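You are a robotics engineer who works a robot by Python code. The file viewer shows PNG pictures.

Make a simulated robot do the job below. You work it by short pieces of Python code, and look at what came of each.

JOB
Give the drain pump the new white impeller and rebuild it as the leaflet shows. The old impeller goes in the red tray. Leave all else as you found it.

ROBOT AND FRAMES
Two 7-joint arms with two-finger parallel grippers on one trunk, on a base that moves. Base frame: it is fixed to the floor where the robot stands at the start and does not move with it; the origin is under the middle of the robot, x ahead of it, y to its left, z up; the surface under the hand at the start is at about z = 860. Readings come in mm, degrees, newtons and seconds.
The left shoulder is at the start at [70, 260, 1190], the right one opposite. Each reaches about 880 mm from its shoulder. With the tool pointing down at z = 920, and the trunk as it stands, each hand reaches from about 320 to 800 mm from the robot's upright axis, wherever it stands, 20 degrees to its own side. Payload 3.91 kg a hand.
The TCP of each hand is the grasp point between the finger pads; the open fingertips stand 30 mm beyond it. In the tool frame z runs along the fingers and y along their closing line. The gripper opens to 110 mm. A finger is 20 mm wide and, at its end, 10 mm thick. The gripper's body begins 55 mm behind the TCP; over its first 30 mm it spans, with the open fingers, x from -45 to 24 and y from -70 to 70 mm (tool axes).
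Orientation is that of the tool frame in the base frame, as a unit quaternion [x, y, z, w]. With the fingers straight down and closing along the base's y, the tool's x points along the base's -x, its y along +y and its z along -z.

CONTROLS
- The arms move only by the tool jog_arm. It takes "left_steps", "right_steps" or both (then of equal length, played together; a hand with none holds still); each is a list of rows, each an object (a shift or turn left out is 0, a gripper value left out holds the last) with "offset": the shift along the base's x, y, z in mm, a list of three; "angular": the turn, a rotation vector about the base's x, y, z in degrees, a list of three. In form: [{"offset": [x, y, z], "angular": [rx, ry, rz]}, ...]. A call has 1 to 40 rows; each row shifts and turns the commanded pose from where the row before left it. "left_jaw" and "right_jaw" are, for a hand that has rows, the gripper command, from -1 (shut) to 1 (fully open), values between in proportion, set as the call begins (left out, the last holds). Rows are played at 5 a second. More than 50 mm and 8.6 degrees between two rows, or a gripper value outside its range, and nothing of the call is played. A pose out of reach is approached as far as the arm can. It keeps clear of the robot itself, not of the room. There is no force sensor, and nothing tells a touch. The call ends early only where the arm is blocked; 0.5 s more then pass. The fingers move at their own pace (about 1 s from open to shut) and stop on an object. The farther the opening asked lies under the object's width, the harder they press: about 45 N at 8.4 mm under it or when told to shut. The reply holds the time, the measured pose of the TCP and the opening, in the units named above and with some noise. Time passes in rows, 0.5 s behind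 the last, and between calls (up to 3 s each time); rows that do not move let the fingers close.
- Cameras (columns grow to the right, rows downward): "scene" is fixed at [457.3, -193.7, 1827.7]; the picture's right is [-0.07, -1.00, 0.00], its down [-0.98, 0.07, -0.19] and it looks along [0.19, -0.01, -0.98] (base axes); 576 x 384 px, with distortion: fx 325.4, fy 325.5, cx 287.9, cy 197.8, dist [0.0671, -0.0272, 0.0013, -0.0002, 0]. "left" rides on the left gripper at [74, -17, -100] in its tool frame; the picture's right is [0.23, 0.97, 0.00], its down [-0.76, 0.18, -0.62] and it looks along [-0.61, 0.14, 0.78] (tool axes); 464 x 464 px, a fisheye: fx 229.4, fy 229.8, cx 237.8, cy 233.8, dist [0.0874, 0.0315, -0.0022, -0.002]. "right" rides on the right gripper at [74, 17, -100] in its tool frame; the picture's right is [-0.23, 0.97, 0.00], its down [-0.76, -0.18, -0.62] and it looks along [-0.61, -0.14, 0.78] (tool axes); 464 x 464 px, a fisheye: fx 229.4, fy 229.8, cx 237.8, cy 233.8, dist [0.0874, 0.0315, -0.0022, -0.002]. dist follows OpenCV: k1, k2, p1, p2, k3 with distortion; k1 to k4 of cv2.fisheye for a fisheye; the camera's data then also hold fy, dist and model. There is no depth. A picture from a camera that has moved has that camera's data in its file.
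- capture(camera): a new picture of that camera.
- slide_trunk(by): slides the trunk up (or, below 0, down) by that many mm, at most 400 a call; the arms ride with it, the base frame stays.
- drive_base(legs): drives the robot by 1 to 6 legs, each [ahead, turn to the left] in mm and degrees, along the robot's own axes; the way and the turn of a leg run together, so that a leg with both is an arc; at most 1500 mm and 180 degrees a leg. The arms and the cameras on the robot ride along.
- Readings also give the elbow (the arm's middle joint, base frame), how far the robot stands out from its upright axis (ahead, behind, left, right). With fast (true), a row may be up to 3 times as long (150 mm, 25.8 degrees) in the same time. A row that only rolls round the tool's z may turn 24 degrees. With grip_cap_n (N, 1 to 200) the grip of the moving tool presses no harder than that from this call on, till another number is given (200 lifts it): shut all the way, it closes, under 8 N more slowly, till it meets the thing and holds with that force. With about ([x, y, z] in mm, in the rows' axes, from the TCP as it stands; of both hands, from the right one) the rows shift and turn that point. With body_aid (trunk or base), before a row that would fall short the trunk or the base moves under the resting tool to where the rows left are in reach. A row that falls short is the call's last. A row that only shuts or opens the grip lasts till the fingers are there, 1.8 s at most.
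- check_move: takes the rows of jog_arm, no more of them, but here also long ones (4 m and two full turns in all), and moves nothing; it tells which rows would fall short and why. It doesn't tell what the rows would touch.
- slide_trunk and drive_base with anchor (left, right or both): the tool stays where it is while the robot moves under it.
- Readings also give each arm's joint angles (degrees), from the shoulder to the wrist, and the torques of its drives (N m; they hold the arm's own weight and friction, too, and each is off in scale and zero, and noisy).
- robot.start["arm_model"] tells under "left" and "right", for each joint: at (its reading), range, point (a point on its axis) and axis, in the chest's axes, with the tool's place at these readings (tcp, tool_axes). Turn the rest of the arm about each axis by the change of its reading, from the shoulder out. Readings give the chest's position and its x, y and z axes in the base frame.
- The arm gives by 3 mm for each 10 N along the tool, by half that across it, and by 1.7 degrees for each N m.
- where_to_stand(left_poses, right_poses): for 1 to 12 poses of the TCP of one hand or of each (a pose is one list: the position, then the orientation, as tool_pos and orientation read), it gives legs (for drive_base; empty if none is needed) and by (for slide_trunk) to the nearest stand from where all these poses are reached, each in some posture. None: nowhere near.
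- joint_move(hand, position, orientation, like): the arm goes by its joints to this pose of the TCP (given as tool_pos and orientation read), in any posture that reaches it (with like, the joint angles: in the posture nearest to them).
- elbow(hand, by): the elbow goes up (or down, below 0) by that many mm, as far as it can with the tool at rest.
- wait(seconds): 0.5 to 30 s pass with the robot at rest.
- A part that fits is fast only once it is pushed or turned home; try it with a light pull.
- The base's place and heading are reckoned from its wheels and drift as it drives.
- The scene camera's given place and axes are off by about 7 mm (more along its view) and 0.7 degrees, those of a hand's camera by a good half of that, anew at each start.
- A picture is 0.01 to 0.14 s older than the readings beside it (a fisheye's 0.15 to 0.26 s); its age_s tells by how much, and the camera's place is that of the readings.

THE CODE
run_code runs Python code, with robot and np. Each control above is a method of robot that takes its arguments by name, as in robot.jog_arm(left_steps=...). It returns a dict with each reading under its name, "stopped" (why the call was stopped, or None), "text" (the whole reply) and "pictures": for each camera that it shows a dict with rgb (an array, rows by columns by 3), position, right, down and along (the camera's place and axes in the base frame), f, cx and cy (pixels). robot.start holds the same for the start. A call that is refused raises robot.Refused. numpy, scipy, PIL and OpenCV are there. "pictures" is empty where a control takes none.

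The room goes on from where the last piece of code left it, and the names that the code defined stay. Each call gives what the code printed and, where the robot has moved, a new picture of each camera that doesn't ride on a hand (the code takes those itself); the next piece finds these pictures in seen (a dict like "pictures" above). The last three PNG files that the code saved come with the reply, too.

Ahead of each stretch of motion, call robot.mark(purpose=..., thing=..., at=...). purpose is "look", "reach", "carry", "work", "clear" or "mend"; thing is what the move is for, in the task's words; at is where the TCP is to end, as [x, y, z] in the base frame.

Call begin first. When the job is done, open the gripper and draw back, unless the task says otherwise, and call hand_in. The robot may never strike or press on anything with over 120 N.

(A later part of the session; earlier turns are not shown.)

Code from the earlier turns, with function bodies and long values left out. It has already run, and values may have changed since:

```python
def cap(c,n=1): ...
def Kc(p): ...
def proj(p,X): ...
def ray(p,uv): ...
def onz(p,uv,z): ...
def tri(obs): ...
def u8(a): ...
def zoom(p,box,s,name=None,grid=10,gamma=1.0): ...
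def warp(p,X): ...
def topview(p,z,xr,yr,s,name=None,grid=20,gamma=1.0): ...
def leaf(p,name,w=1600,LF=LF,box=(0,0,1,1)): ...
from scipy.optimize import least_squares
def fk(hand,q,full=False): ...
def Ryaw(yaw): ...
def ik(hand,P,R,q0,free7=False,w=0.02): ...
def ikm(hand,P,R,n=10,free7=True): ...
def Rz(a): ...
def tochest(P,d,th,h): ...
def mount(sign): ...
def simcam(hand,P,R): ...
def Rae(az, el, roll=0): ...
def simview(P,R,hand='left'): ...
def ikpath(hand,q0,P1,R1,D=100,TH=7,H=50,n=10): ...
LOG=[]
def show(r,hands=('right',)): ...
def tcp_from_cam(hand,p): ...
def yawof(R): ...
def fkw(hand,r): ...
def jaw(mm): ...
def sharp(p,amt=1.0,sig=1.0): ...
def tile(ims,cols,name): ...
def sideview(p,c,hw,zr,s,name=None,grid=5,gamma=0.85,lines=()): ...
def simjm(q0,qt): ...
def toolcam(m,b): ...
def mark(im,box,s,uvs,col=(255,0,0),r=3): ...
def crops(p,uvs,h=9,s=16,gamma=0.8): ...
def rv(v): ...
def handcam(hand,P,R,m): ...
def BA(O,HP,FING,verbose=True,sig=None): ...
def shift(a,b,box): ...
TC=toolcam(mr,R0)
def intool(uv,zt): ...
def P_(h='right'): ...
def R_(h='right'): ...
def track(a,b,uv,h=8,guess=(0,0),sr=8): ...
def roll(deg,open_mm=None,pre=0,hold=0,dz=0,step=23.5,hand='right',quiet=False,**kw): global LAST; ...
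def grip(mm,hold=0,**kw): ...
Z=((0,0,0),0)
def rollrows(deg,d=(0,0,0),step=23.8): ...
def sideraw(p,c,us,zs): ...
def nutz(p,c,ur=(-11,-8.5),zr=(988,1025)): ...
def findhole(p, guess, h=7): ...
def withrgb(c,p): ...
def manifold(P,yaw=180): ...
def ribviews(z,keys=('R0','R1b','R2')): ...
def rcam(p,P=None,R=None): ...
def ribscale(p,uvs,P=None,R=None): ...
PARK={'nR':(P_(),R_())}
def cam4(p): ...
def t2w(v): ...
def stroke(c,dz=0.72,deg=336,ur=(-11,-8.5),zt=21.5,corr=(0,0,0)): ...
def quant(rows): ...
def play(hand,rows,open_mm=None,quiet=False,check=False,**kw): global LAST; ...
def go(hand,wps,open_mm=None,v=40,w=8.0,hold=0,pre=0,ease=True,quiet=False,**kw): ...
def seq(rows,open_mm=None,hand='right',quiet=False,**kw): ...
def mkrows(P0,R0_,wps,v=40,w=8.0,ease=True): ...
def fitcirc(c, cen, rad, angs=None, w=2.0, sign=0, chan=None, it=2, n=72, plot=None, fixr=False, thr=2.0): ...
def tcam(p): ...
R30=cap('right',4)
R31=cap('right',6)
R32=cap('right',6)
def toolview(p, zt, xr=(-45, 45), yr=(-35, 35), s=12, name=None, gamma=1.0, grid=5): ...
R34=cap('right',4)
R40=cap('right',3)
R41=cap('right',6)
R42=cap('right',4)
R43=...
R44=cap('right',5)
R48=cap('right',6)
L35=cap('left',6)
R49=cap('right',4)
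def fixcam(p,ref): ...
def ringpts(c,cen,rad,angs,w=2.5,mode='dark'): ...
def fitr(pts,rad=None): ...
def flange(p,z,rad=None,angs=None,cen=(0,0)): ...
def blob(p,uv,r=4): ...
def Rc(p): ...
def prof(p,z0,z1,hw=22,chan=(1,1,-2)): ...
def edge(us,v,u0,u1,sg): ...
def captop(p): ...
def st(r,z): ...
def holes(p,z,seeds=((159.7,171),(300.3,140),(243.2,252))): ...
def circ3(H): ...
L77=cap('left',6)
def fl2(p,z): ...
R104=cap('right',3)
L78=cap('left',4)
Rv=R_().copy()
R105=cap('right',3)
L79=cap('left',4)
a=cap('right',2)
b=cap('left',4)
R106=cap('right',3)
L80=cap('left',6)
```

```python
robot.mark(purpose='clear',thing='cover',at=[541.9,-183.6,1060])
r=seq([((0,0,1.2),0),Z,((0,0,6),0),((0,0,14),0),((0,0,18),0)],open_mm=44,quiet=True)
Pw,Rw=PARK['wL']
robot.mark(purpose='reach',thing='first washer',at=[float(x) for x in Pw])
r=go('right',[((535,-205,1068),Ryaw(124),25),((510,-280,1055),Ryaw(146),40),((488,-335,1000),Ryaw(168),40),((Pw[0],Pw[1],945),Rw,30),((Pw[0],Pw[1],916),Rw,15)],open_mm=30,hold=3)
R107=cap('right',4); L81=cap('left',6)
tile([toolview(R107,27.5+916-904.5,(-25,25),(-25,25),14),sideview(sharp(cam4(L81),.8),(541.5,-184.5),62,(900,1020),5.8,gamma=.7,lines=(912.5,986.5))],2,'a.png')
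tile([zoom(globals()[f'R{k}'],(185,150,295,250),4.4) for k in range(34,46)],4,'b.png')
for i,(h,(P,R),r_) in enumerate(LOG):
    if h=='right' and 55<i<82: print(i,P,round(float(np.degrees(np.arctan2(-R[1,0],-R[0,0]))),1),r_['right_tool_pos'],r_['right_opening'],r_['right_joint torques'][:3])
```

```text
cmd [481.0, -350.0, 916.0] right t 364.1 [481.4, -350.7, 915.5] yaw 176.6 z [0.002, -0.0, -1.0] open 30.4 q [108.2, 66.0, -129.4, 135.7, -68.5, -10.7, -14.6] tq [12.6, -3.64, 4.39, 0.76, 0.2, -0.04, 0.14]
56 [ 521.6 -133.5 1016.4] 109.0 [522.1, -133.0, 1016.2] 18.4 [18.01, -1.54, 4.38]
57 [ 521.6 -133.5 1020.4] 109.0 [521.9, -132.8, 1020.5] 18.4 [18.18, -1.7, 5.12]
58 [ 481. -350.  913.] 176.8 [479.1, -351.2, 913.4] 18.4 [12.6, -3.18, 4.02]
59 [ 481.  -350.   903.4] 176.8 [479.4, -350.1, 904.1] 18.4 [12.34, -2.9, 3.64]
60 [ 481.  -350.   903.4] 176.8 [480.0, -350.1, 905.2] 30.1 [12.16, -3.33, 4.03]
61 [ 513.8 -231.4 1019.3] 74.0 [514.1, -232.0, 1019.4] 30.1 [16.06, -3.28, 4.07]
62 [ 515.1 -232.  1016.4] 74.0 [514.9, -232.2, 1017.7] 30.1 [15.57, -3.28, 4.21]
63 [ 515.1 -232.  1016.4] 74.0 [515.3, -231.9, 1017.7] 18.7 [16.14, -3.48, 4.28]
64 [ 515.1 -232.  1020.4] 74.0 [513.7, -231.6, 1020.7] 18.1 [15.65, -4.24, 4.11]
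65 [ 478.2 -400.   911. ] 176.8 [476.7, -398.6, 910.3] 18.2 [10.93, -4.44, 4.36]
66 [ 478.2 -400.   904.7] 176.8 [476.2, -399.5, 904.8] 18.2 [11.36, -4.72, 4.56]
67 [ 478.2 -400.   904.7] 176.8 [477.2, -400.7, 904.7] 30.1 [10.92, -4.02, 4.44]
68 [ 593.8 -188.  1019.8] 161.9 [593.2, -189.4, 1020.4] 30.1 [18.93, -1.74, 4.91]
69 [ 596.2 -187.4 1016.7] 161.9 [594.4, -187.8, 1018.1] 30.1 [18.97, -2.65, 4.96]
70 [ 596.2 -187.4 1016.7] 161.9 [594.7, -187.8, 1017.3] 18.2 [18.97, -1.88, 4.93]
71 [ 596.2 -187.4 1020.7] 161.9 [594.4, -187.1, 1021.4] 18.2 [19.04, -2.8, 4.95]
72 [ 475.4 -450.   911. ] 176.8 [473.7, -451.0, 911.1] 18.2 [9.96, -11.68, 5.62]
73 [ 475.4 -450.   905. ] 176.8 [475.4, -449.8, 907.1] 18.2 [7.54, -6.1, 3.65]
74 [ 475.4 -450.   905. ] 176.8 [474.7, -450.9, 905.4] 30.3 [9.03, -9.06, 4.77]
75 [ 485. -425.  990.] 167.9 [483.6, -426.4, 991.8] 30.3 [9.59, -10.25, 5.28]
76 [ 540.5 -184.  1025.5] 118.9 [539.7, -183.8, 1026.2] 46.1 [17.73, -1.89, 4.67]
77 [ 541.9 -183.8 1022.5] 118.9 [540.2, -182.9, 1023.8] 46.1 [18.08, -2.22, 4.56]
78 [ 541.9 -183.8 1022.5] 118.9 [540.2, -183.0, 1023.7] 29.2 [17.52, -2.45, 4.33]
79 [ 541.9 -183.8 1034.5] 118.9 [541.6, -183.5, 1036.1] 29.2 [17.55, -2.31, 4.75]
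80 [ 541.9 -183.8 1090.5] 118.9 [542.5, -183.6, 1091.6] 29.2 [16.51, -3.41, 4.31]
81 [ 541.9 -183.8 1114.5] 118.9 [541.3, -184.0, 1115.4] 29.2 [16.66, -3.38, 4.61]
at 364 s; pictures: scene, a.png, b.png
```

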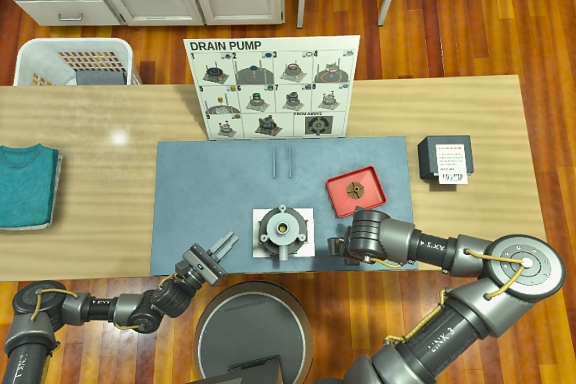

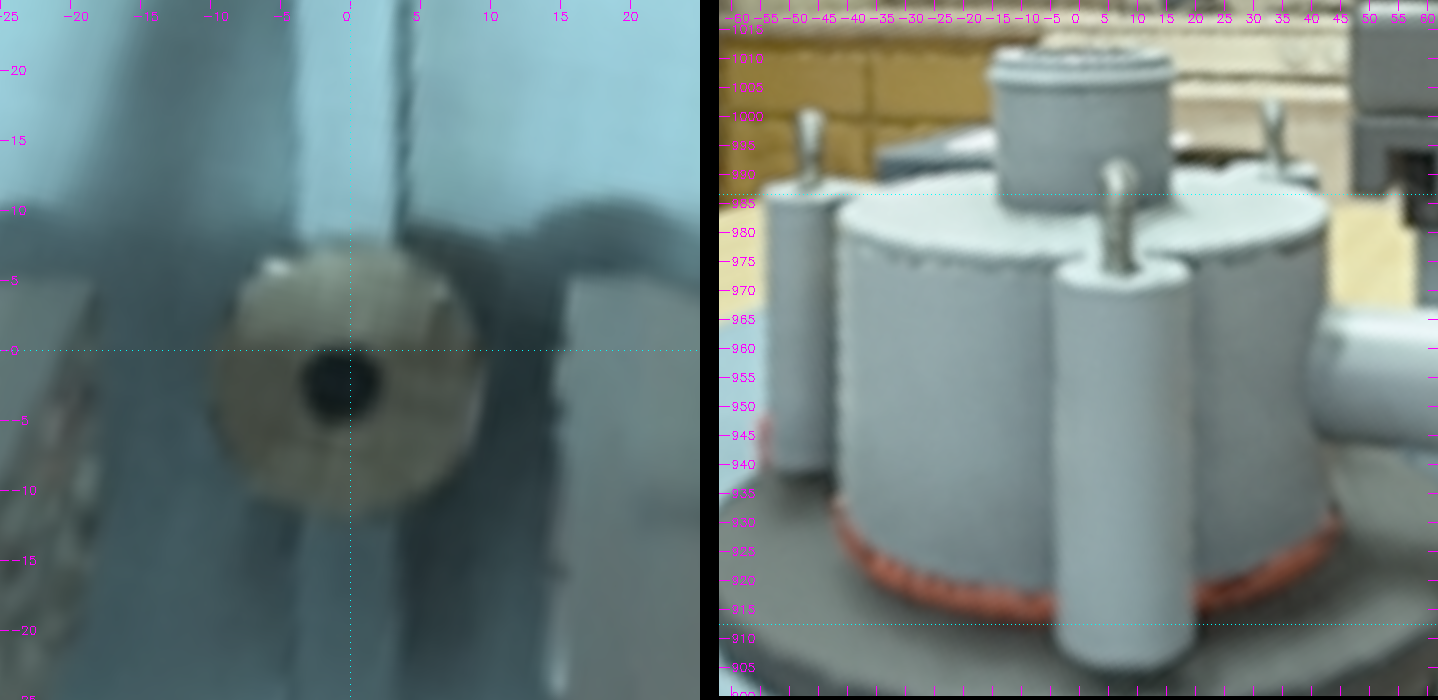

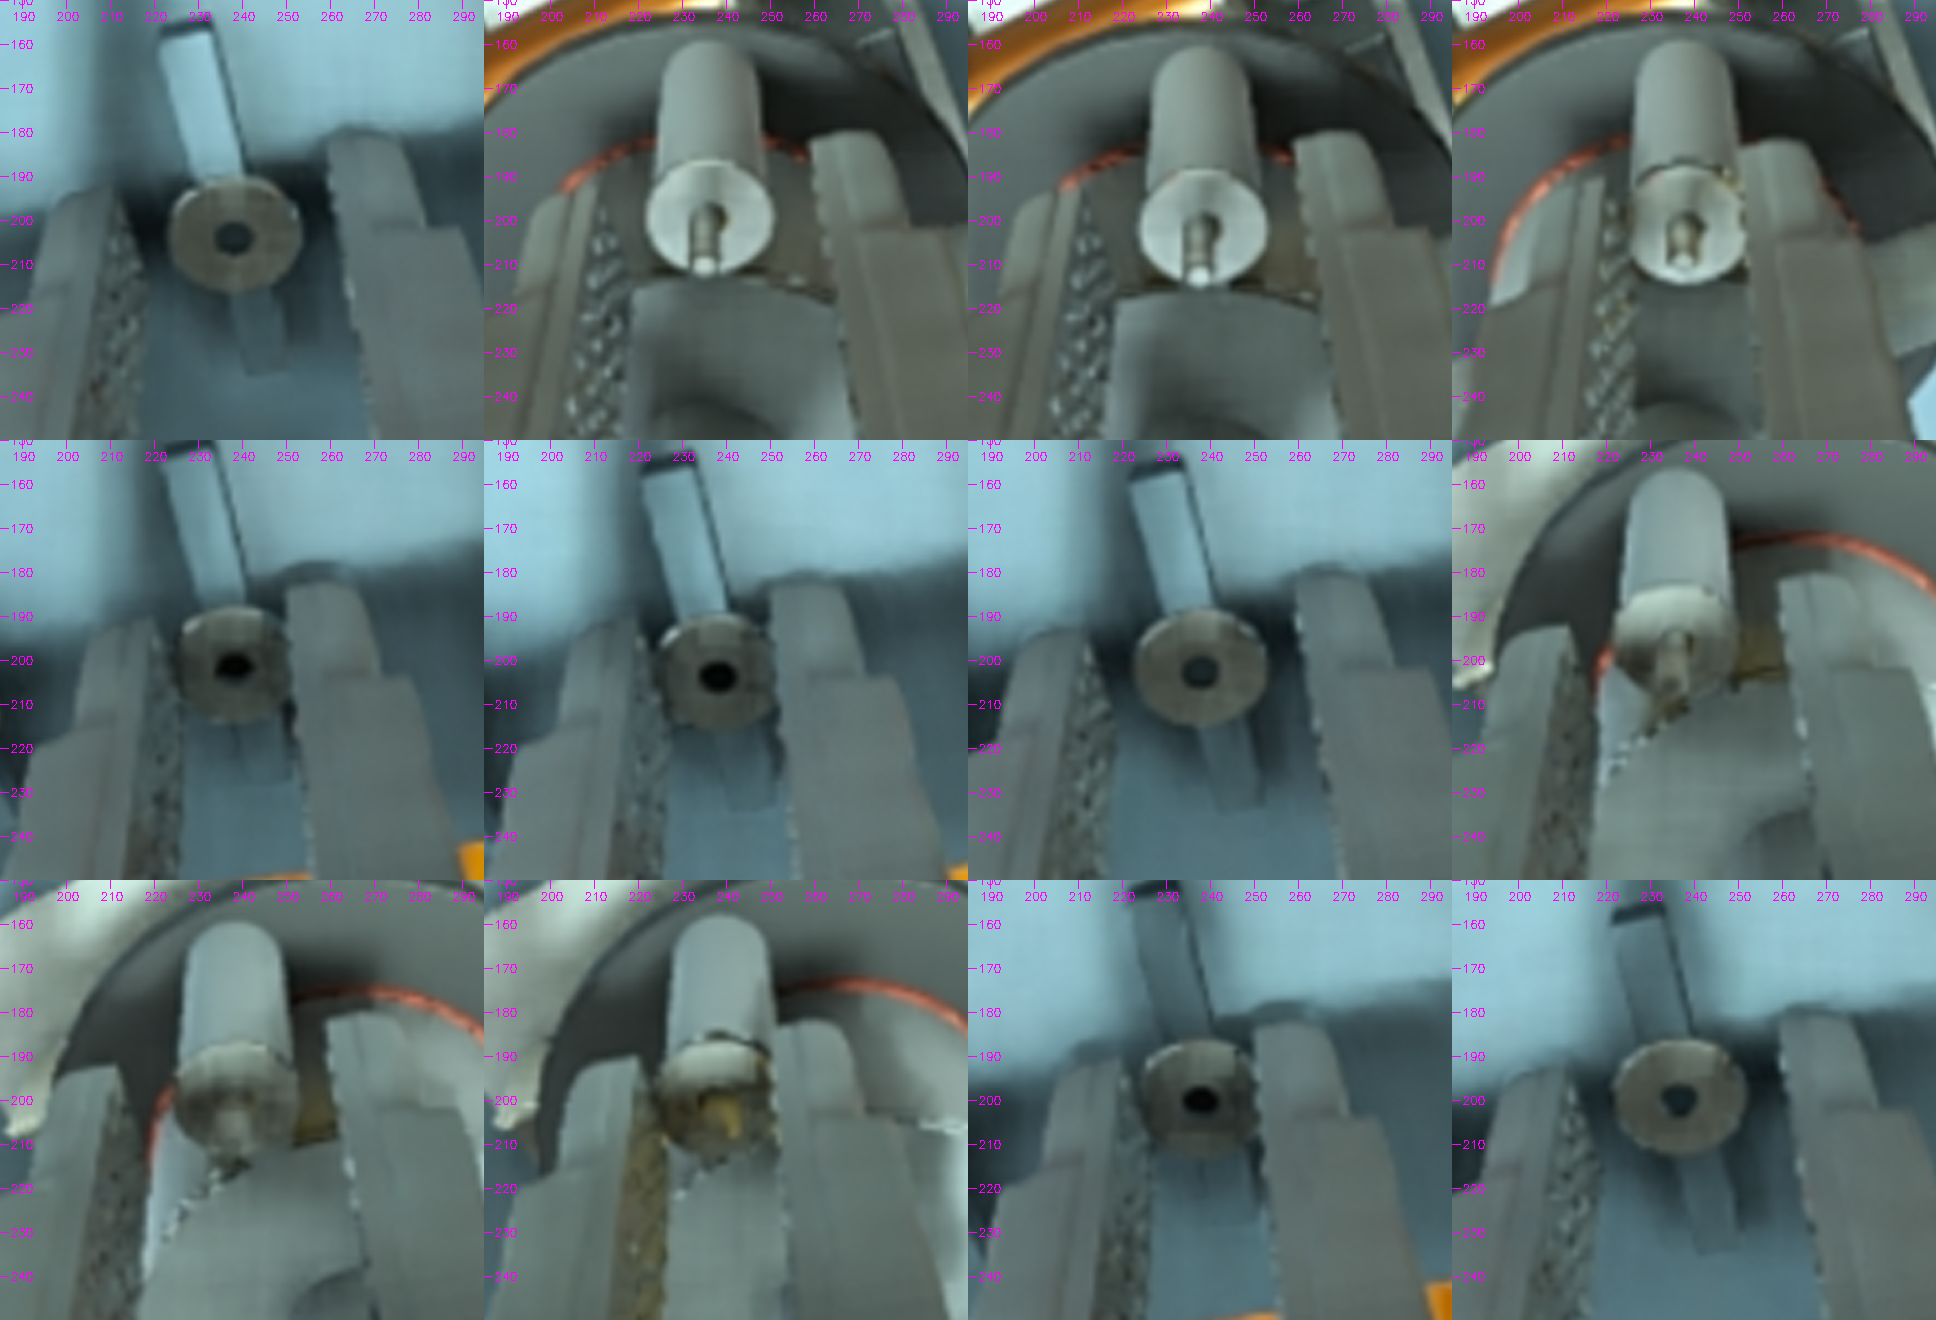

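```python
def wfit(p,z,c=(0,0)):
    h=fitcirc(tcam(p),(c[0],c[1],z),2.85,w=2.4,sign=1); o=fitcirc(tcam(p),(h[0][0],h[0][1],z),9.5,w=1.6,thr=1.0)
    return h,o
print(wfit(R107,39,(-2,-0.6))); print(wfit(R34,27.5)); print(wfit(R40,27.5))
d=t2w((-1.9,-0.5)); P=P_()+d
r=go('right',[((P[0],P[1],903.8),R_(),5)],hold=2)
R108=cap('right',4); print(wfit(R108,27.))
tile([toolview(p,27.,(-20,20),(-20,20),16,gamma=.8) for p in (R34,R108)],2,'a.png')
```

```text
((array([-2.49, -0.69, 39.  ]), 2.79, 72, 72), (array([-1.96, -0.26, 39.  ]), 9.89, 46, 72))
((array([-1.84, -0.46, 27.5 ]), 2.87, 72, 72), (array([-1.26, -0.24, 27.5 ]), 10.05, 59, 72))
((array([-0.77, -0.43, 27.5 ]), 2.8, 72, 72), (array([-0.21, -0.27, 27.5 ]), 9.96, 64, 72))
cmd [479.1, -349.4, 903.8] right t 365.4 [479.0, -350.4, 905.6] yaw 176.6 z [0.002, -0.0, -1.0] open 30.4 q [102.2, 66.6, -125.2, 134.7, -69.1, -13.0, -15.6] tq [11.66, -2.28, 3.79, 0.4, 0.25, -0.15, 0.05]
((array([-0.65, -0.7 , 27.  ]), 2.86, 72, 72), (array([-0.04, -0.47, 27.  ]), 10.0, 66, 72))
at 365 s; pictures: scene, a.png
```

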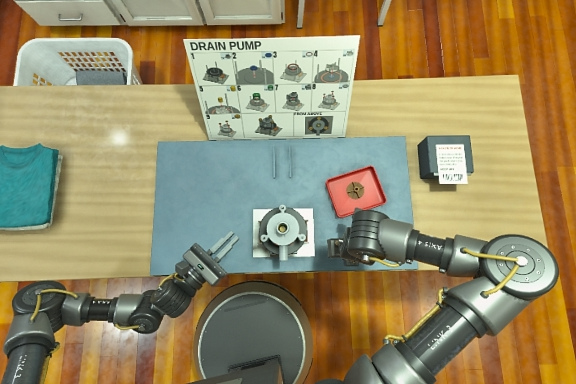

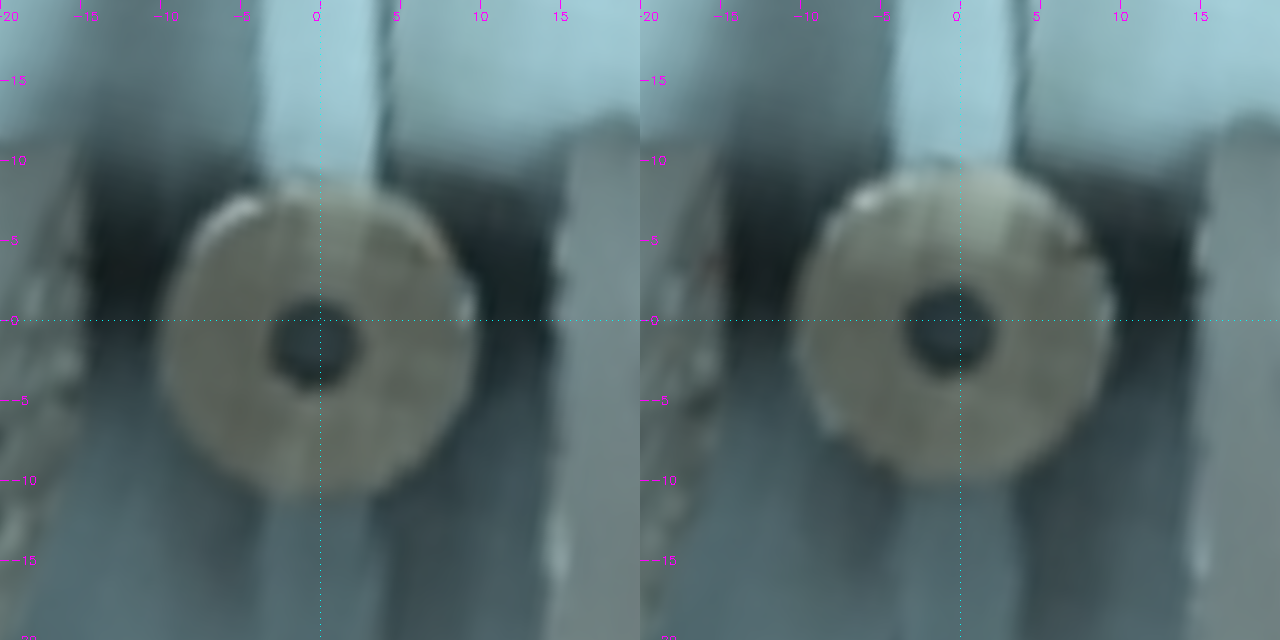

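```python
d=t2w((0,-0.4))
r=seq([((d[0],d[1],-0.5),0),Z,Z],open_mm=0,grip_cap_n=8)
assert 17<r['right_opening']<20
P=P_().copy()
robot.mark(purpose='carry',thing='first washer onto the far stud',at=[595.5,-187.5,1019])
r=seq([((0,0,3),0),((0,0,7),0),Z],quiet=True)
R109=cap('right',2); print(r['right_opening'],wfit(R109,27.))
Ry=Ryaw(162)
r=go('right',[((P[0]+3,P[1],960),R_(),25),((510,-325,1035),Ryaw(172),40),((570,-245,1062),Ryaw(166),40),((593,-195,1056),Ry,25),((595.6,-187.5,1046),Ry,10),((595.6,-187.5,1033.5),Ry,7)],hold=3)
R110=cap('right',5); L82=cap('left',6); print(wfit(R110,27.))
XF=(594.6,-187.8)
tile([toolview(R110,28.,(-16,26),(-21,21),16,gamma=.8),sideview(sharp(cam4(L82),.8),XF,24,(975,1020),14,gamma=.8)],2,'a.png')
```

```text
cmd [479.1, -349.0, 903.3] right t 367.6 [479.2, -350.3, 902.4] yaw 176.6 z [0.0, -0.0, -1.0] open 18.1 q [102.0, 66.5, -125.2, 134.4, -68.9, -13.1, -15.7] tq [11.95, -2.44, 4.07, 0.83, 0.19, -0.12, 0.1]
18.1 ((array([-1.16, -0.45, 27.  ]), 2.65, 62, 72), (array([-0.84, -0.25, 27.  ]), 9.91, 50, 72))
cmd [595.6, -187.5, 1033.5] right t 371.7 [596.3, -189.1, 1033.2] yaw 162.1 z [-0.0, -0.002, -1.0] open 18.1 q [117.9, 34.6, -119.4, 118.6, -68.3, 14.0, 15.6] tq [18.49, -2.11, 4.84, -2.65, 0.21, -0.1, 0.08]
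((array([-0.28,  0.02, 27.  ]), 4.34, 43, 72), (array([-0.95, -0.24, 27.  ]), 9.96, 48, 72))
at 372 s; pictures: scene, a.png
```

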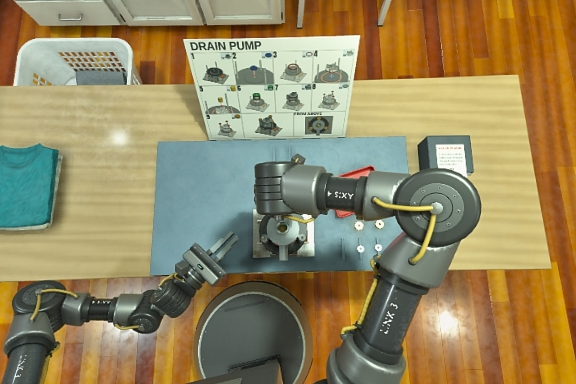

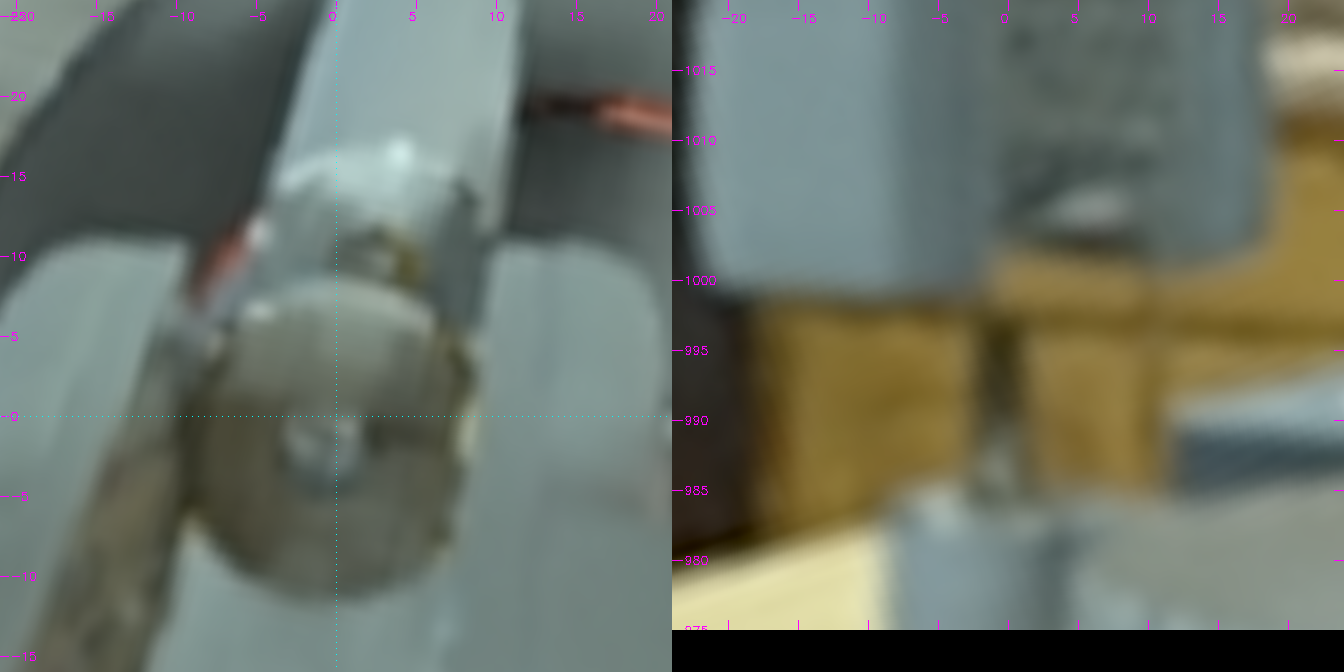

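```python
R110b=cap('right',12); L82b=cap('left',10)
def enh(im,lo=1,hi=99):
    a,b=np.percentile(im[40:,40:],[lo,hi]); return u8(np.clip((im.astype(float)-a)/(b-a),0,1)*255)
def postfit(p,z,c=(0,0)):
    return fitcirc(tcam(p),(c[0],c[1],z),9,angs=np.arange(-62,63,3.),w=2.2,fixr=True,thr=0.8)
for nm,p,z in (('R110',R110b,45.8),('R43',R43,33),('R42',R42,29)):
    print(nm,flange(p,z+54,rad=64.7,angs=np.r_[-25:75:1.5],cen=(-51,14)) if False else '',postfit(p,z))
def sealfit(p,z,c):
    return fitcirc(tcam(p),(c[0],c[1],z),43,angs=np.r_[5:38:1.,-48:-28:1.],w=3,fixr=True,chan=(2,-1,-1),sign=-1,thr=1.)
tile([enh(toolview(R110b,28.,(-8,8),(-8,8),40,grid=2)),toolview(R110b,45.8,(-12,14),(-13,13),25,grid=2),toolview(R42,27.5,(-12,14),(-13,13),25,grid=2)],3,'a.png')
tile([zoom(p,(160,110,330,260),5.5) for p in (R42,R110b)],2,'b.png')
```

```text
R110  (array([ 0.08,  0.01, 45.8 ]), 9.0, 24, 42)
R43  (array([-0.83, -0.37, 33.  ]), 9.0, 25, 42)
R42  (array([ 0.86,  0.59, 29.  ]), 9.0, 24, 42)
at 372 s; pictures: a.png, b.png
```

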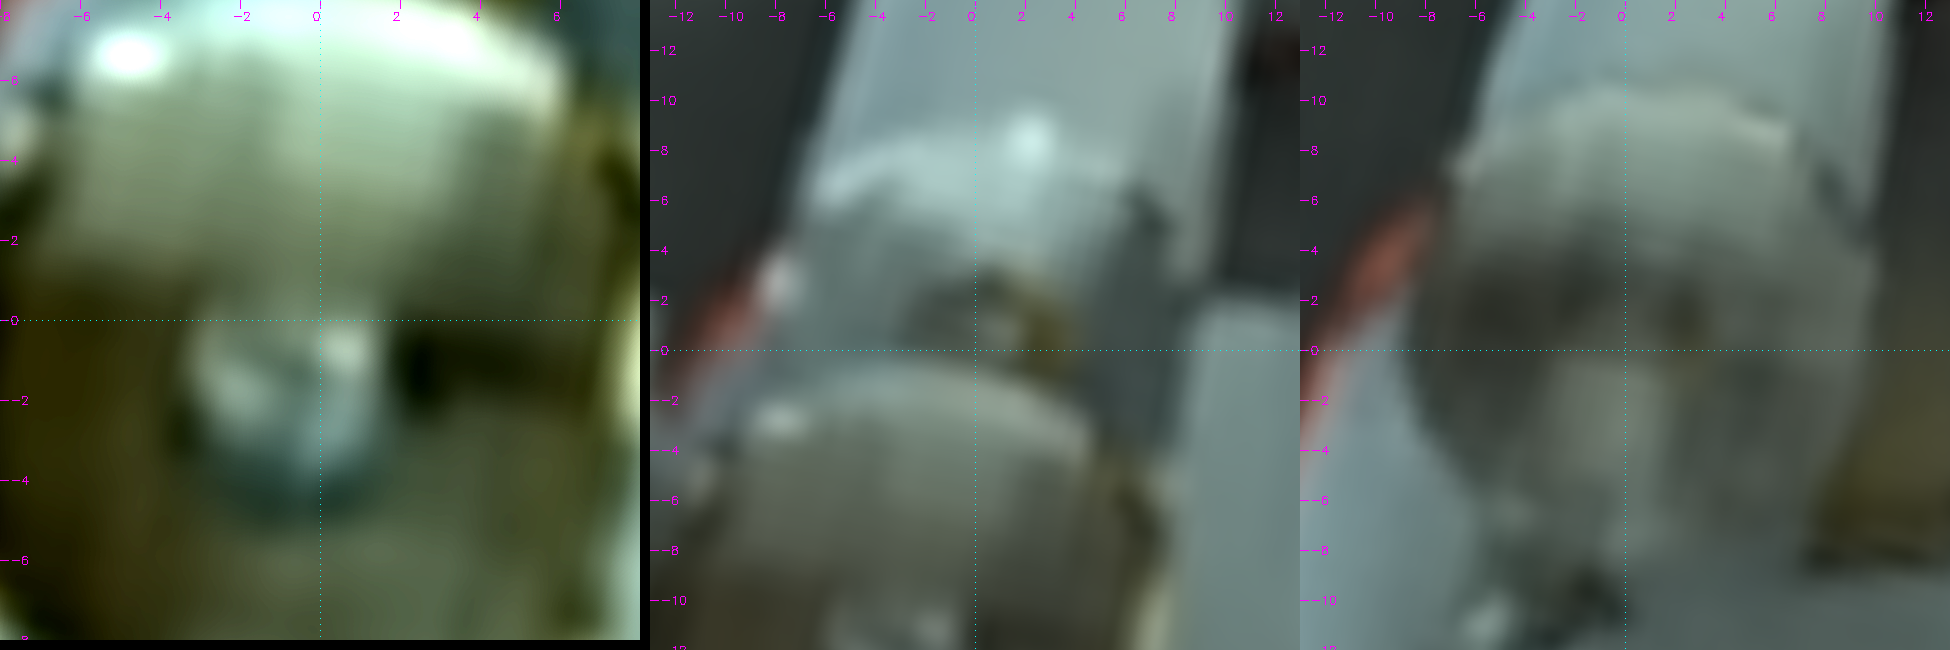

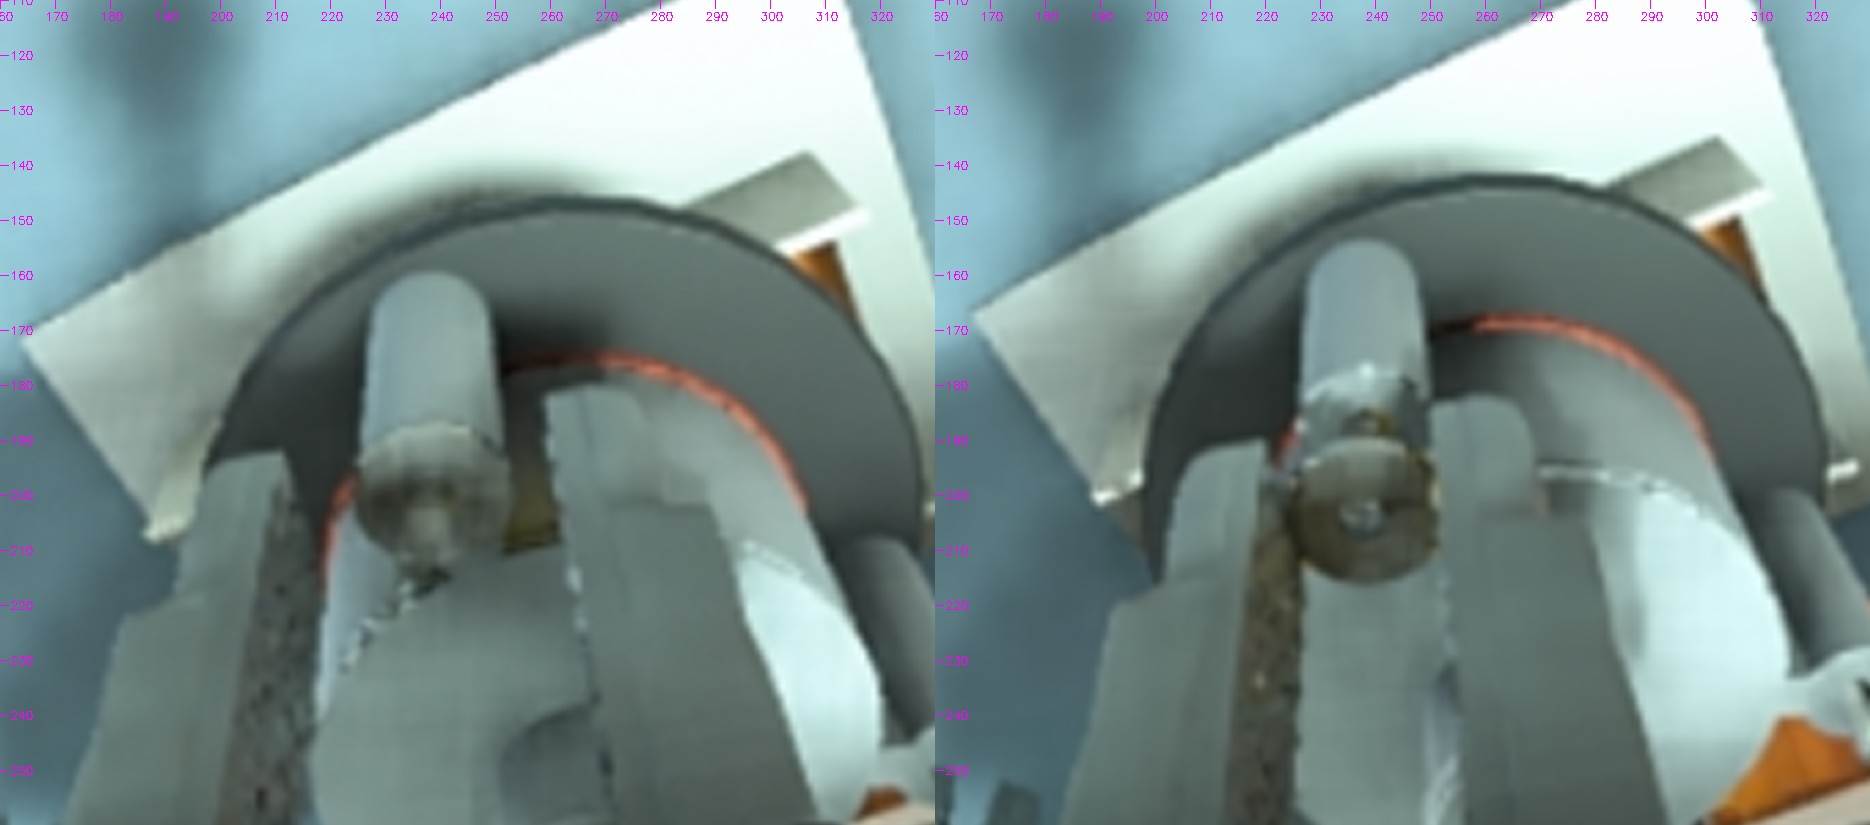

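```python
from scipy.ndimage import gaussian_filter1d, gaussian_filter
def edgepts(p,cen,rad,angs,w,chan=None,sign=0):
    c=tcam(p); rs=rad+np.arange(-w,w+1e-6,0.05); a=np.radians(angs)
    Xs=np.stack([cen[0]+np.outer(np.cos(a),rs),cen[1]+np.outer(np.sin(a),rs),np.full((len(a),len(rs)),cen[2])],-1)
    v=warp(c,Xs)
    if chan is not None: v=(v@np.array(chan,float))[...,None]
    if sign=='ridge': m=gaussian_filter1d(v.mean(2),12,axis=1,mode='nearest')
    else:
        g=gaussian_filter1d(v,8,axis=1,order=1,mode='nearest'); m=np.linalg.norm(g,axis=2) if sign==0 else sign*g.mean(2)
    j=m.argmax(1); ok=(j>2)&(j<len(rs)-3); return Xs[np.arange(len(a)),j][ok]
C0=np.array(TC['position'],float)
def toz(P,z): return C0+(P-C0)*((z-C0[2])/(P[:,2:3]-C0[2]))
STA={'F':-3.6,'R':-119.0,'L':111.1}   # azimuth of each stud from the pump axis
def postpose(p,stud,yaw,zf,fa,sa,show=None):
    # stud position in the tool frame from flange rim, seal ring and post foot; zf = flange distance
    a=np.radians(-(STA[stud]-(yaw+180))); u=53.3*np.array([np.cos(a),np.sin(a)])
    q=np.array([0,0,zf,0.])
    for it in range(2):
        c=q[:2]-u
        F=edgepts(p,(c[0],c[1],q[2]),64.7,fa,3.5,sign=1)
        Sx=edgepts(p,(c[0],c[1],q[2]-2.5),42.3,sa,3,chan=(2,-1,-1),sign='ridge')
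        B=edgepts(p,(q[0],q[1],q[2]-4),8.9,np.arange(-60,61,4.),2.5,sign=-1)
        def res(q):
            c=q[:2]-u
            return np.r_[np.linalg.norm(toz(F,q[2])[:,:2]-c,axis=1)-64.7,np.linalg.norm(toz(Sx,q[2]-2.5)[:,:2]-c,axis=1)-42.3-q[3],np.linalg.norm(toz(B,q[2]-4)[:,:2]-q[:2],axis=1)-8.9,(q[2]-zf)*0.5,q[3]*0.5]
        s=least_squares(res,q,loss='cauchy',f_scale=0.3); q=s.x
    pb=least_squares(lambda w:np.linalg.norm(toz(B,zf-4)[:,:2]-w,axis=1)-8.9,q[:2],loss='cauchy',f_scale=0.2).x
    pf=least_squares(lambda w:np.linalg.norm(toz(F,zf)[:,:2]-(w-u),axis=1)-64.7,q[:2],loss='cauchy',f_scale=0.2).x
    return q.round(2),'foot',pb.round(2),'rim',pf.round(2),round(float(np.median(np.abs(s.fun))),2)
FA=np.arange(-50,75,1.5); SA=np.arange(8,60,1.5)
for nm,p,c in (('R41',R41,1019.8),('R42',R42,1016.7),('R43',R43,1020.7),('R110',R110b,1033.5)):
    print(nm,postpose(p,'F',162,c-933,FA,SA))
print('washer R43',wfit(R43,27.5),wfit(R44,27.5)); print('washer R42',wfit(R42,27.5,(1,0.5))[1]); print('now',wfit(R109,27.5),wfit(R110b,27.5)[1])
```

```text
R41 (array([ 2.13, -1.37, 86.58, -0.78]), 'foot', array([ 1.87, -1.24]), 'rim', array([ 4.21, -2.01]), 0.36)
R42 (array([ 1.17, -0.37, 88.09, -2.07]), 'foot', array([0.32, 0.14]), 'rim', array([ 2.46, -0.49]), 0.36)
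R43 (array([ 0.13,  0.65, 87.35, -0.73]), 'foot', array([-0.15,  0.69]), 'rim', array([ 2.28, -0.03]), 0.2)
R110 (array([  0.36,  -1.4 , 103.2 ,  -1.53]), 'foot', array([-0.53, -0.32]), 'rim', array([ 1.17, -1.41]), 0.39)
washer R43 ((array([ 2.16, -0.46, 27.5 ]), 1.82, 47, 72), (array([ 1.18, -0.34, 27.5 ]), 9.62, 43, 72)) ((array([ 1.25,  0.03, 27.5 ]), 2.41, 69, 72), (array([ 1.26, -0.02, 27.5 ]), 9.84, 43, 72))
washer R42 (array([ 1.08,  0.46, 27.5 ]), 9.49, 45, 72)
now ((array([-1.46, -0.51, 27.5 ]), 2.66, 62, 72), (array([-1.14, -0.3 , 27.5 ]), 9.97, 49, 72)) (array([-1.22, -0.33, 27.5 ]), 10.01, 49, 72)
at 372 s; pictures: none, as the robot has not moved
```

```python
d=t2w((1.15,-0.1))
r=seq([((d[0],d[1],-0.8),0),((0,0,-1.2),0),Z,Z])
R111=cap('right',6); L83=cap('left',6)
print(postpose(R111,'F',162,P_()[2]-933,FA,SA),postfit(R111,43.8),wfit(R111,27.5)[1])
tile([enh(toolview(R111,28.,(-8,8),(-8,8),40,grid=2)),toolview(R111,43.8,(-12,14),(-13,13),25,grid=2),sideview(sharp(cam4(L83),.8),XF,24,(975,1020),14,gamma=.8)],3,'a.png')
```

```text
cmd [596.7, -187.8, 1031.5] right t 372.6 [597.8, -189.4, 1033.2] yaw 162.1 z [-0.0, -0.002, -1.0] open 18.1 q [117.7, 34.6, -119.5, 118.3, -68.3, 13.9, 15.3] tq [19.02, -2.85, 5.09, -2.52, 0.17, -0.05, 0.09]
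(array([ -1.55,  -1.25, 103.17,  -1.87]), 'foot', array([-1.95, -0.45]), 'rim', array([ 0.23, -2.23]), 0.44) (array([-2.06, -0.15, 43.8 ]), 9.0, 32, 42) (array([-1.28, -0.35, 27.5 ]), 10.01, 46, 72)
at 373 s; pictures: scene
```

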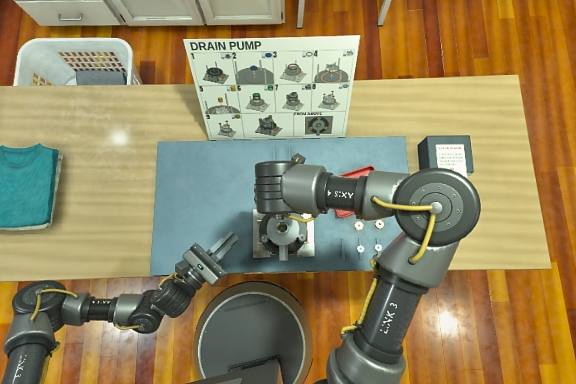

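```python
r=seq([((0,0,-1.5),0),((0,0,-1.7),0),((0,0,-1.8),0),Z,Z])
R112=cap('right',6); L84=cap('left',6)
print(postfit(R112,38.8),wfit(R112,27.5)[1])
tile([enh(toolview(p,28.,(-13,13),(-13,13),24,grid=2)) for p in (R111,R112)]+[sideview(sharp(cam4(L84),.8),XF,22,(975,1020),14,gamma=.8)],3,'a.png')
```

```text
cmd [596.7, -187.8, 1026.5] right t 373.7 [596.2, -187.2, 1027.1] yaw 162.1 z [-0.003, -0.004, -1.0] open 18.1 q [117.0, 34.5, -119.6, 118.4, -68.0, 13.2, 15.5] tq [18.89, -2.66, 5.13, -2.67, 0.37, -0.12, 0.08]
(array([-1.08,  0.97, 38.8 ]), 9.0, 31, 42) (array([-1.14, -0.4 , 27.5 ]), 10.04, 50, 72)
at 374 s; pictures: scene, a.png
```

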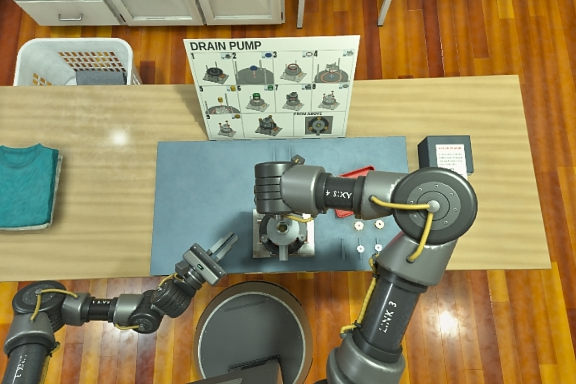

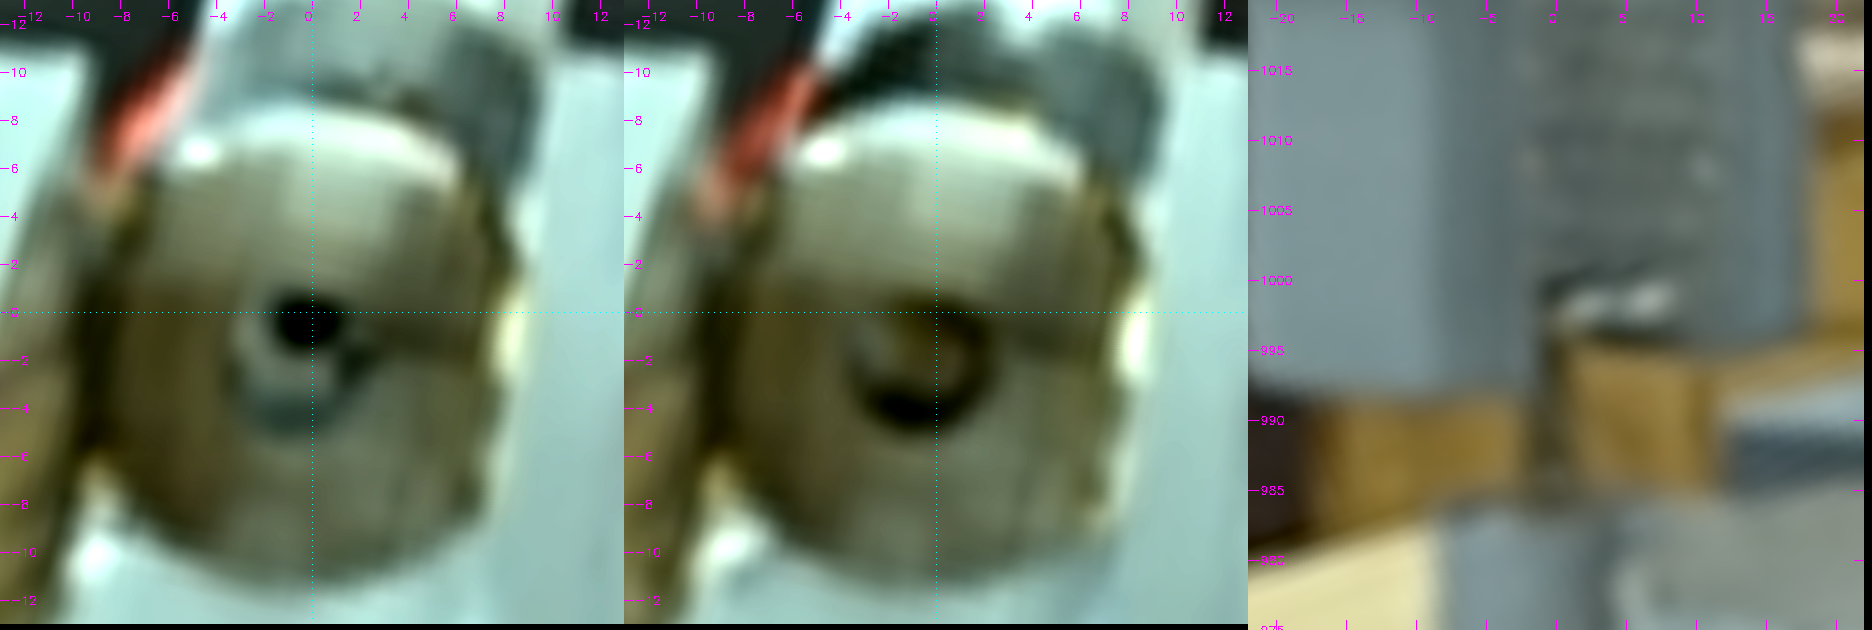

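```python
r=seq([((0,0,-2.5),0),((0,0,-3),0),((0,0,-2.5),0),Z])
R113=cap('right',3); print(wfit(R113,27.5)[1])
robot.mark(purpose='clear',thing='first washer',at=[596.7,-187.8,1055])
r=seq([Z,Z],open_mm=30,quiet=True)
R114=cap('right',4); L85=cap('left',6)
tile([toolview(p,28.,(-16,16),(-16,16),19,grid=2,gamma=.8) for p in (R113,R114)]+[sideview(sharp(cam4(L85),.8),XF,22,(975,1020),14,gamma=.8)],3,'a.png')
```

```text
cmd [596.7, -187.8, 1018.5] right t 374.7 [595.6, -188.2, 1021.7] yaw 162.1 z [-0.002, -0.002, -1.0] open 18.1 q [116.0, 34.6, -119.9, 118.2, -67.6, 12.2, 15.2] tq [18.62, -1.34, 4.45, -3.12, -0.05, -0.58, 0.06]
(array([-1.15, -0.43, 27.5 ]), 9.94, 45, 72)
at 375 s; pictures: scene, a.png
```

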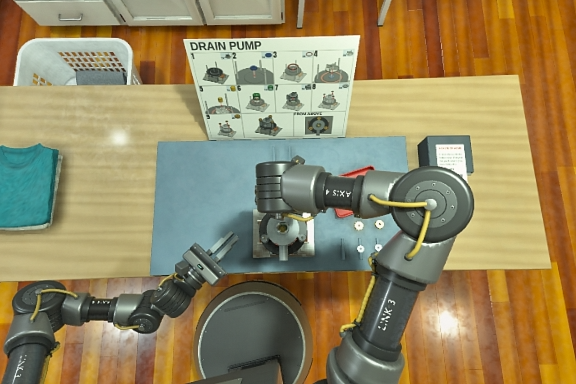

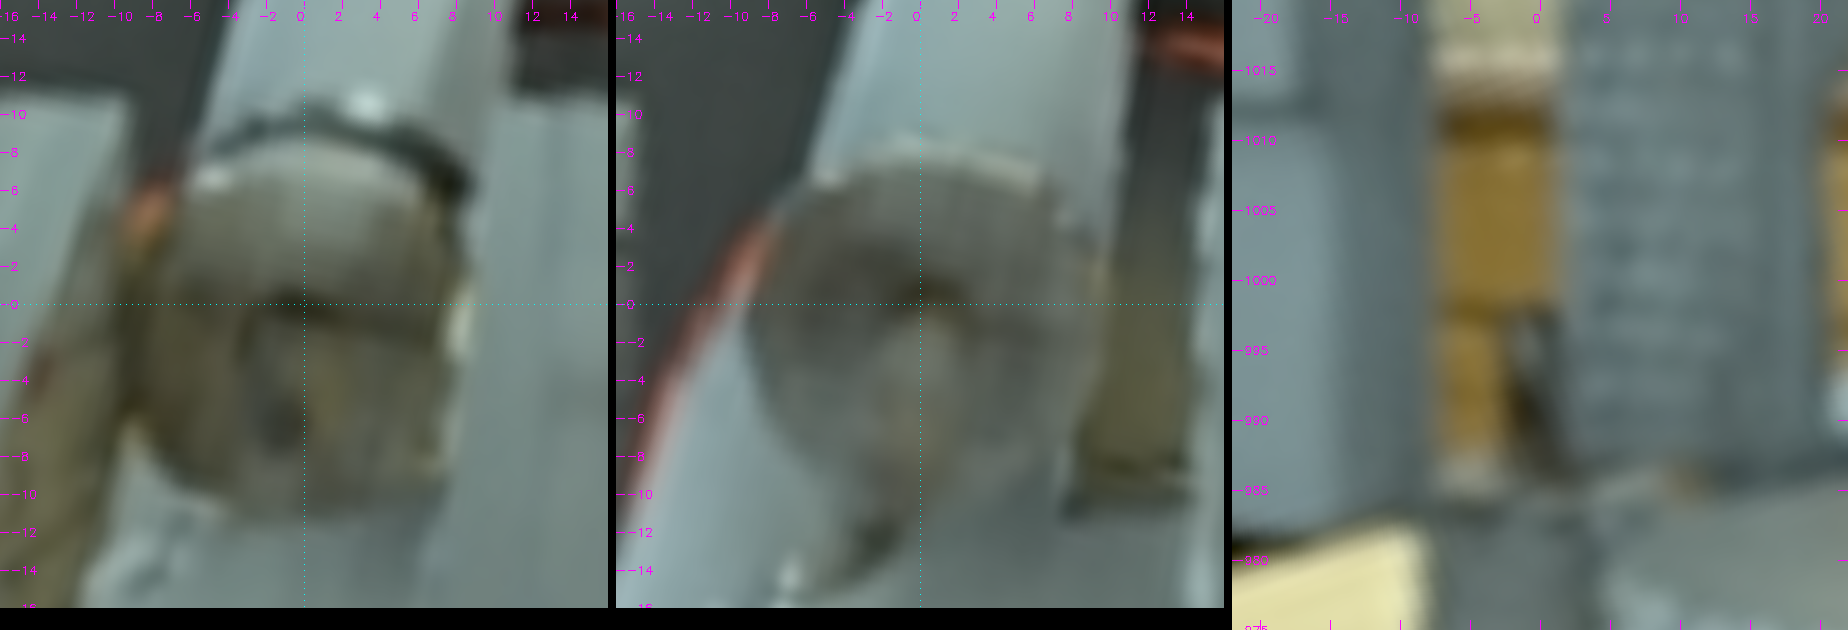

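```python
r=seq([((0,0,6),0),((0,0,13),0)],quiet=True) if False else None
Pw,Rw=PARK['wR']; Pw=Pw+np.array([-0.5,0.3,0])
robot.mark(purpose='reach',thing='second washer',at=[float(x) for x in Pw])
P=P_().copy()
r=go('right',[((P[0],P[1],1040),R_(),14),((590,-205,1060),Ryaw(163),28),((545,-290,1050),Ryaw(169),45),((495,-375,990),Ryaw(175),45),((Pw[0],Pw[1],940),Rw,30),((Pw[0],Pw[1],910),Rw,12)],open_mm=30,hold=3)
R115=cap('right',4); L86=cap('left',8)
print(wfit(R115,33))
tile([toolview(R115,33,(-20,20),(-20,20),15,gamma=.8),sideview(sharp(cam4(L86),.8),XF,20,(970,1010),15,gamma=.8)],2,'a.png')
```

```text
cmd [477.7, -399.7, 910.0] right t 378.7 [477.5, -401.3, 911.2] yaw 176.7 z [0.002, -0.004, -1.0] open 29.8 q [109.1, 75.3, -129.7, 131.0, -70.8, -10.0, -27.3] tq [10.69, -4.55, 4.55, 0.33, 0.15, -0.09, 0.11]
((array([-1.33, -1.61, 33.  ]), 2.84, 72, 72), (array([-1.01, -1.52, 33.  ]), 9.89, 52, 72))
at 379 s; pictures: scene, a.png
```

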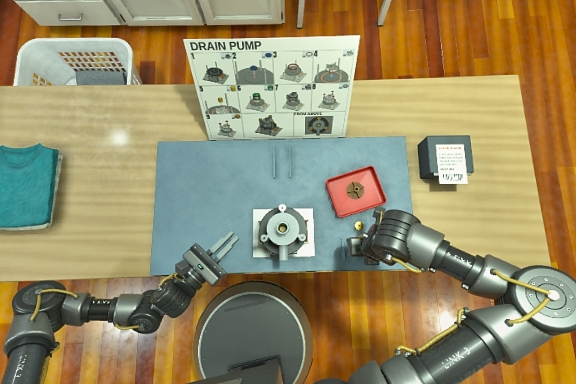

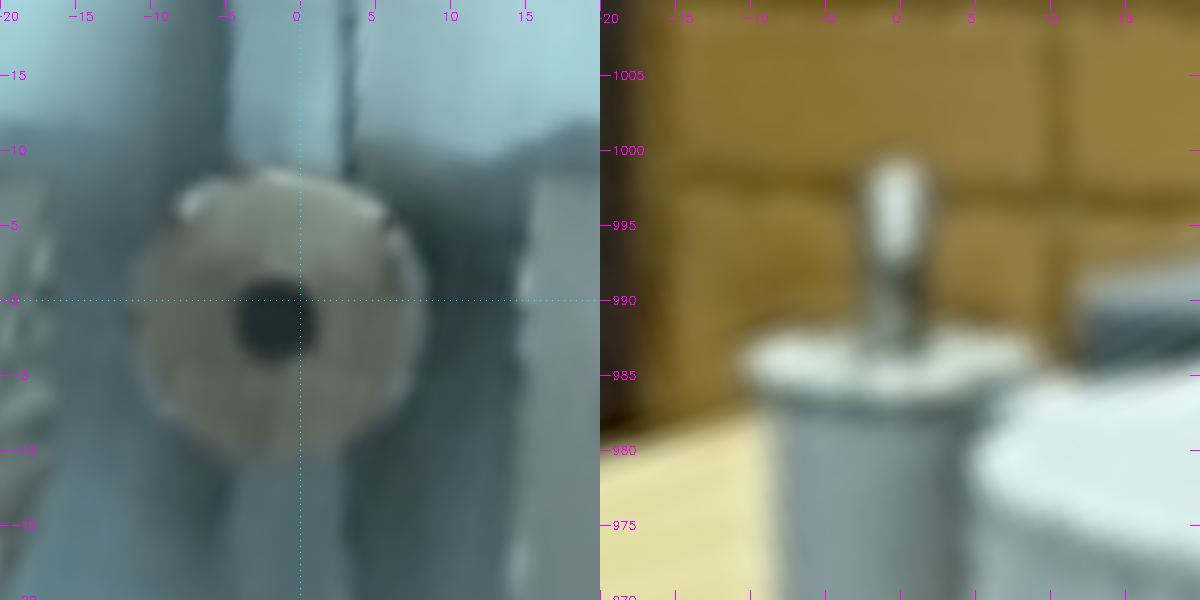

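```python
d=t2w((-0.9,-1.3))
r=seq([((d[0]*.6,d[1]*.6,-3.2),0),((d[0]*.4,d[1]*.4,-3.3),0),Z],quiet=True)
a=cap('right',2); f=wfit(a,27); print(r['right_tool_pos'],f)
assert abs(f[0][0][1])<1.5 and abs(f[0][0][0])<2.5
r=seq([Z,Z],open_mm=0,grip_cap_n=8)
assert 17<r['right_opening']<20
P=P_().copy()
robot.mark(purpose='carry',thing='second washer onto the left stud',at=[521.6,-133.5,1019])
r=seq([((0,0,3),0),((0,0,7),0),Z],quiet=True)
R116=cap('right',2); f=wfit(R116,27.5); print(r['right_opening'],f)
Ry=Ryaw(109); XL=(521.7,-133.7)
off=Ry@np.array([f[0][0][0]+1.2,f[0][0][1]+0.4,0]); T=np.array([521.6,-133.5,0])-off; print(T)
r=go('right',[((P[0]+2,P[1]+3,960),R_(),25),((490,-360,1035),Ryaw(163),40),((505,-260,1065),Ryaw(138),40),((518,-160,1062),Ryaw(114),35),((T[0],T[1],1048),Ry,15),((T[0],T[1],1032.5),Ry,7)],hold=3)
R117=cap('right',8); L87=cap('left',6); print(wfit(R117,27.5)[1])
tile([toolview(R117,28.,(-16,26),(-21,21),15,gamma=.8),toolview(R32,28.,(-16,26),(-21,21),15,gamma=.8),sideview(sharp(cam4(L87),.8),XL,22,(975,1020),14,gamma=.8)],3,'a.png')
tile([zoom(p,(160,110,330,260),3.8) for p in (R30,R31,R117)],3,'b.png')
```

```text
[476.5, -400.3, 902.9] ((array([-0.39, -0.63, 27.  ]), 2.76, 64, 72), (array([ 0.18, -0.44, 27.  ]), 9.99, 58, 72))
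cmd [476.9, -398.4, 903.5] right t 382.7 [476.9, -400.4, 902.5] yaw 176.7 z [-0.0, -0.002, -1.0] open 18.3 q [107.7, 75.0, -129.8, 130.6, -69.7, -11.0, -27.7] tq [10.4, -4.34, 4.14, 0.29, 0.22, -0.13, 0.1]
18.3 ((array([-0.91, -0.36, 27.5 ]), 2.6, 62, 72), (array([-0.59, -0.64, 27.5 ]), 10.03, 37, 72))
[ 521.54 -133.21    0.  ]
cmd [521.5, -133.2, 1032.5] right t 388.0 [521.4, -134.8, 1033.3] yaw 109.1 z [-0.003, -0.0, -1.0] open 18.3 q [118.0, 27.3, -115.0, 132.7, -65.1, 10.8, 90.1] tq [18.2, -0.66, 4.4, -2.23, 0.16, 0.06, 0.06]
(array([-1.11, -0.44, 27.5 ]), 9.55, 50, 72)
at 388 s; pictures: scene, a.png, b.png
```

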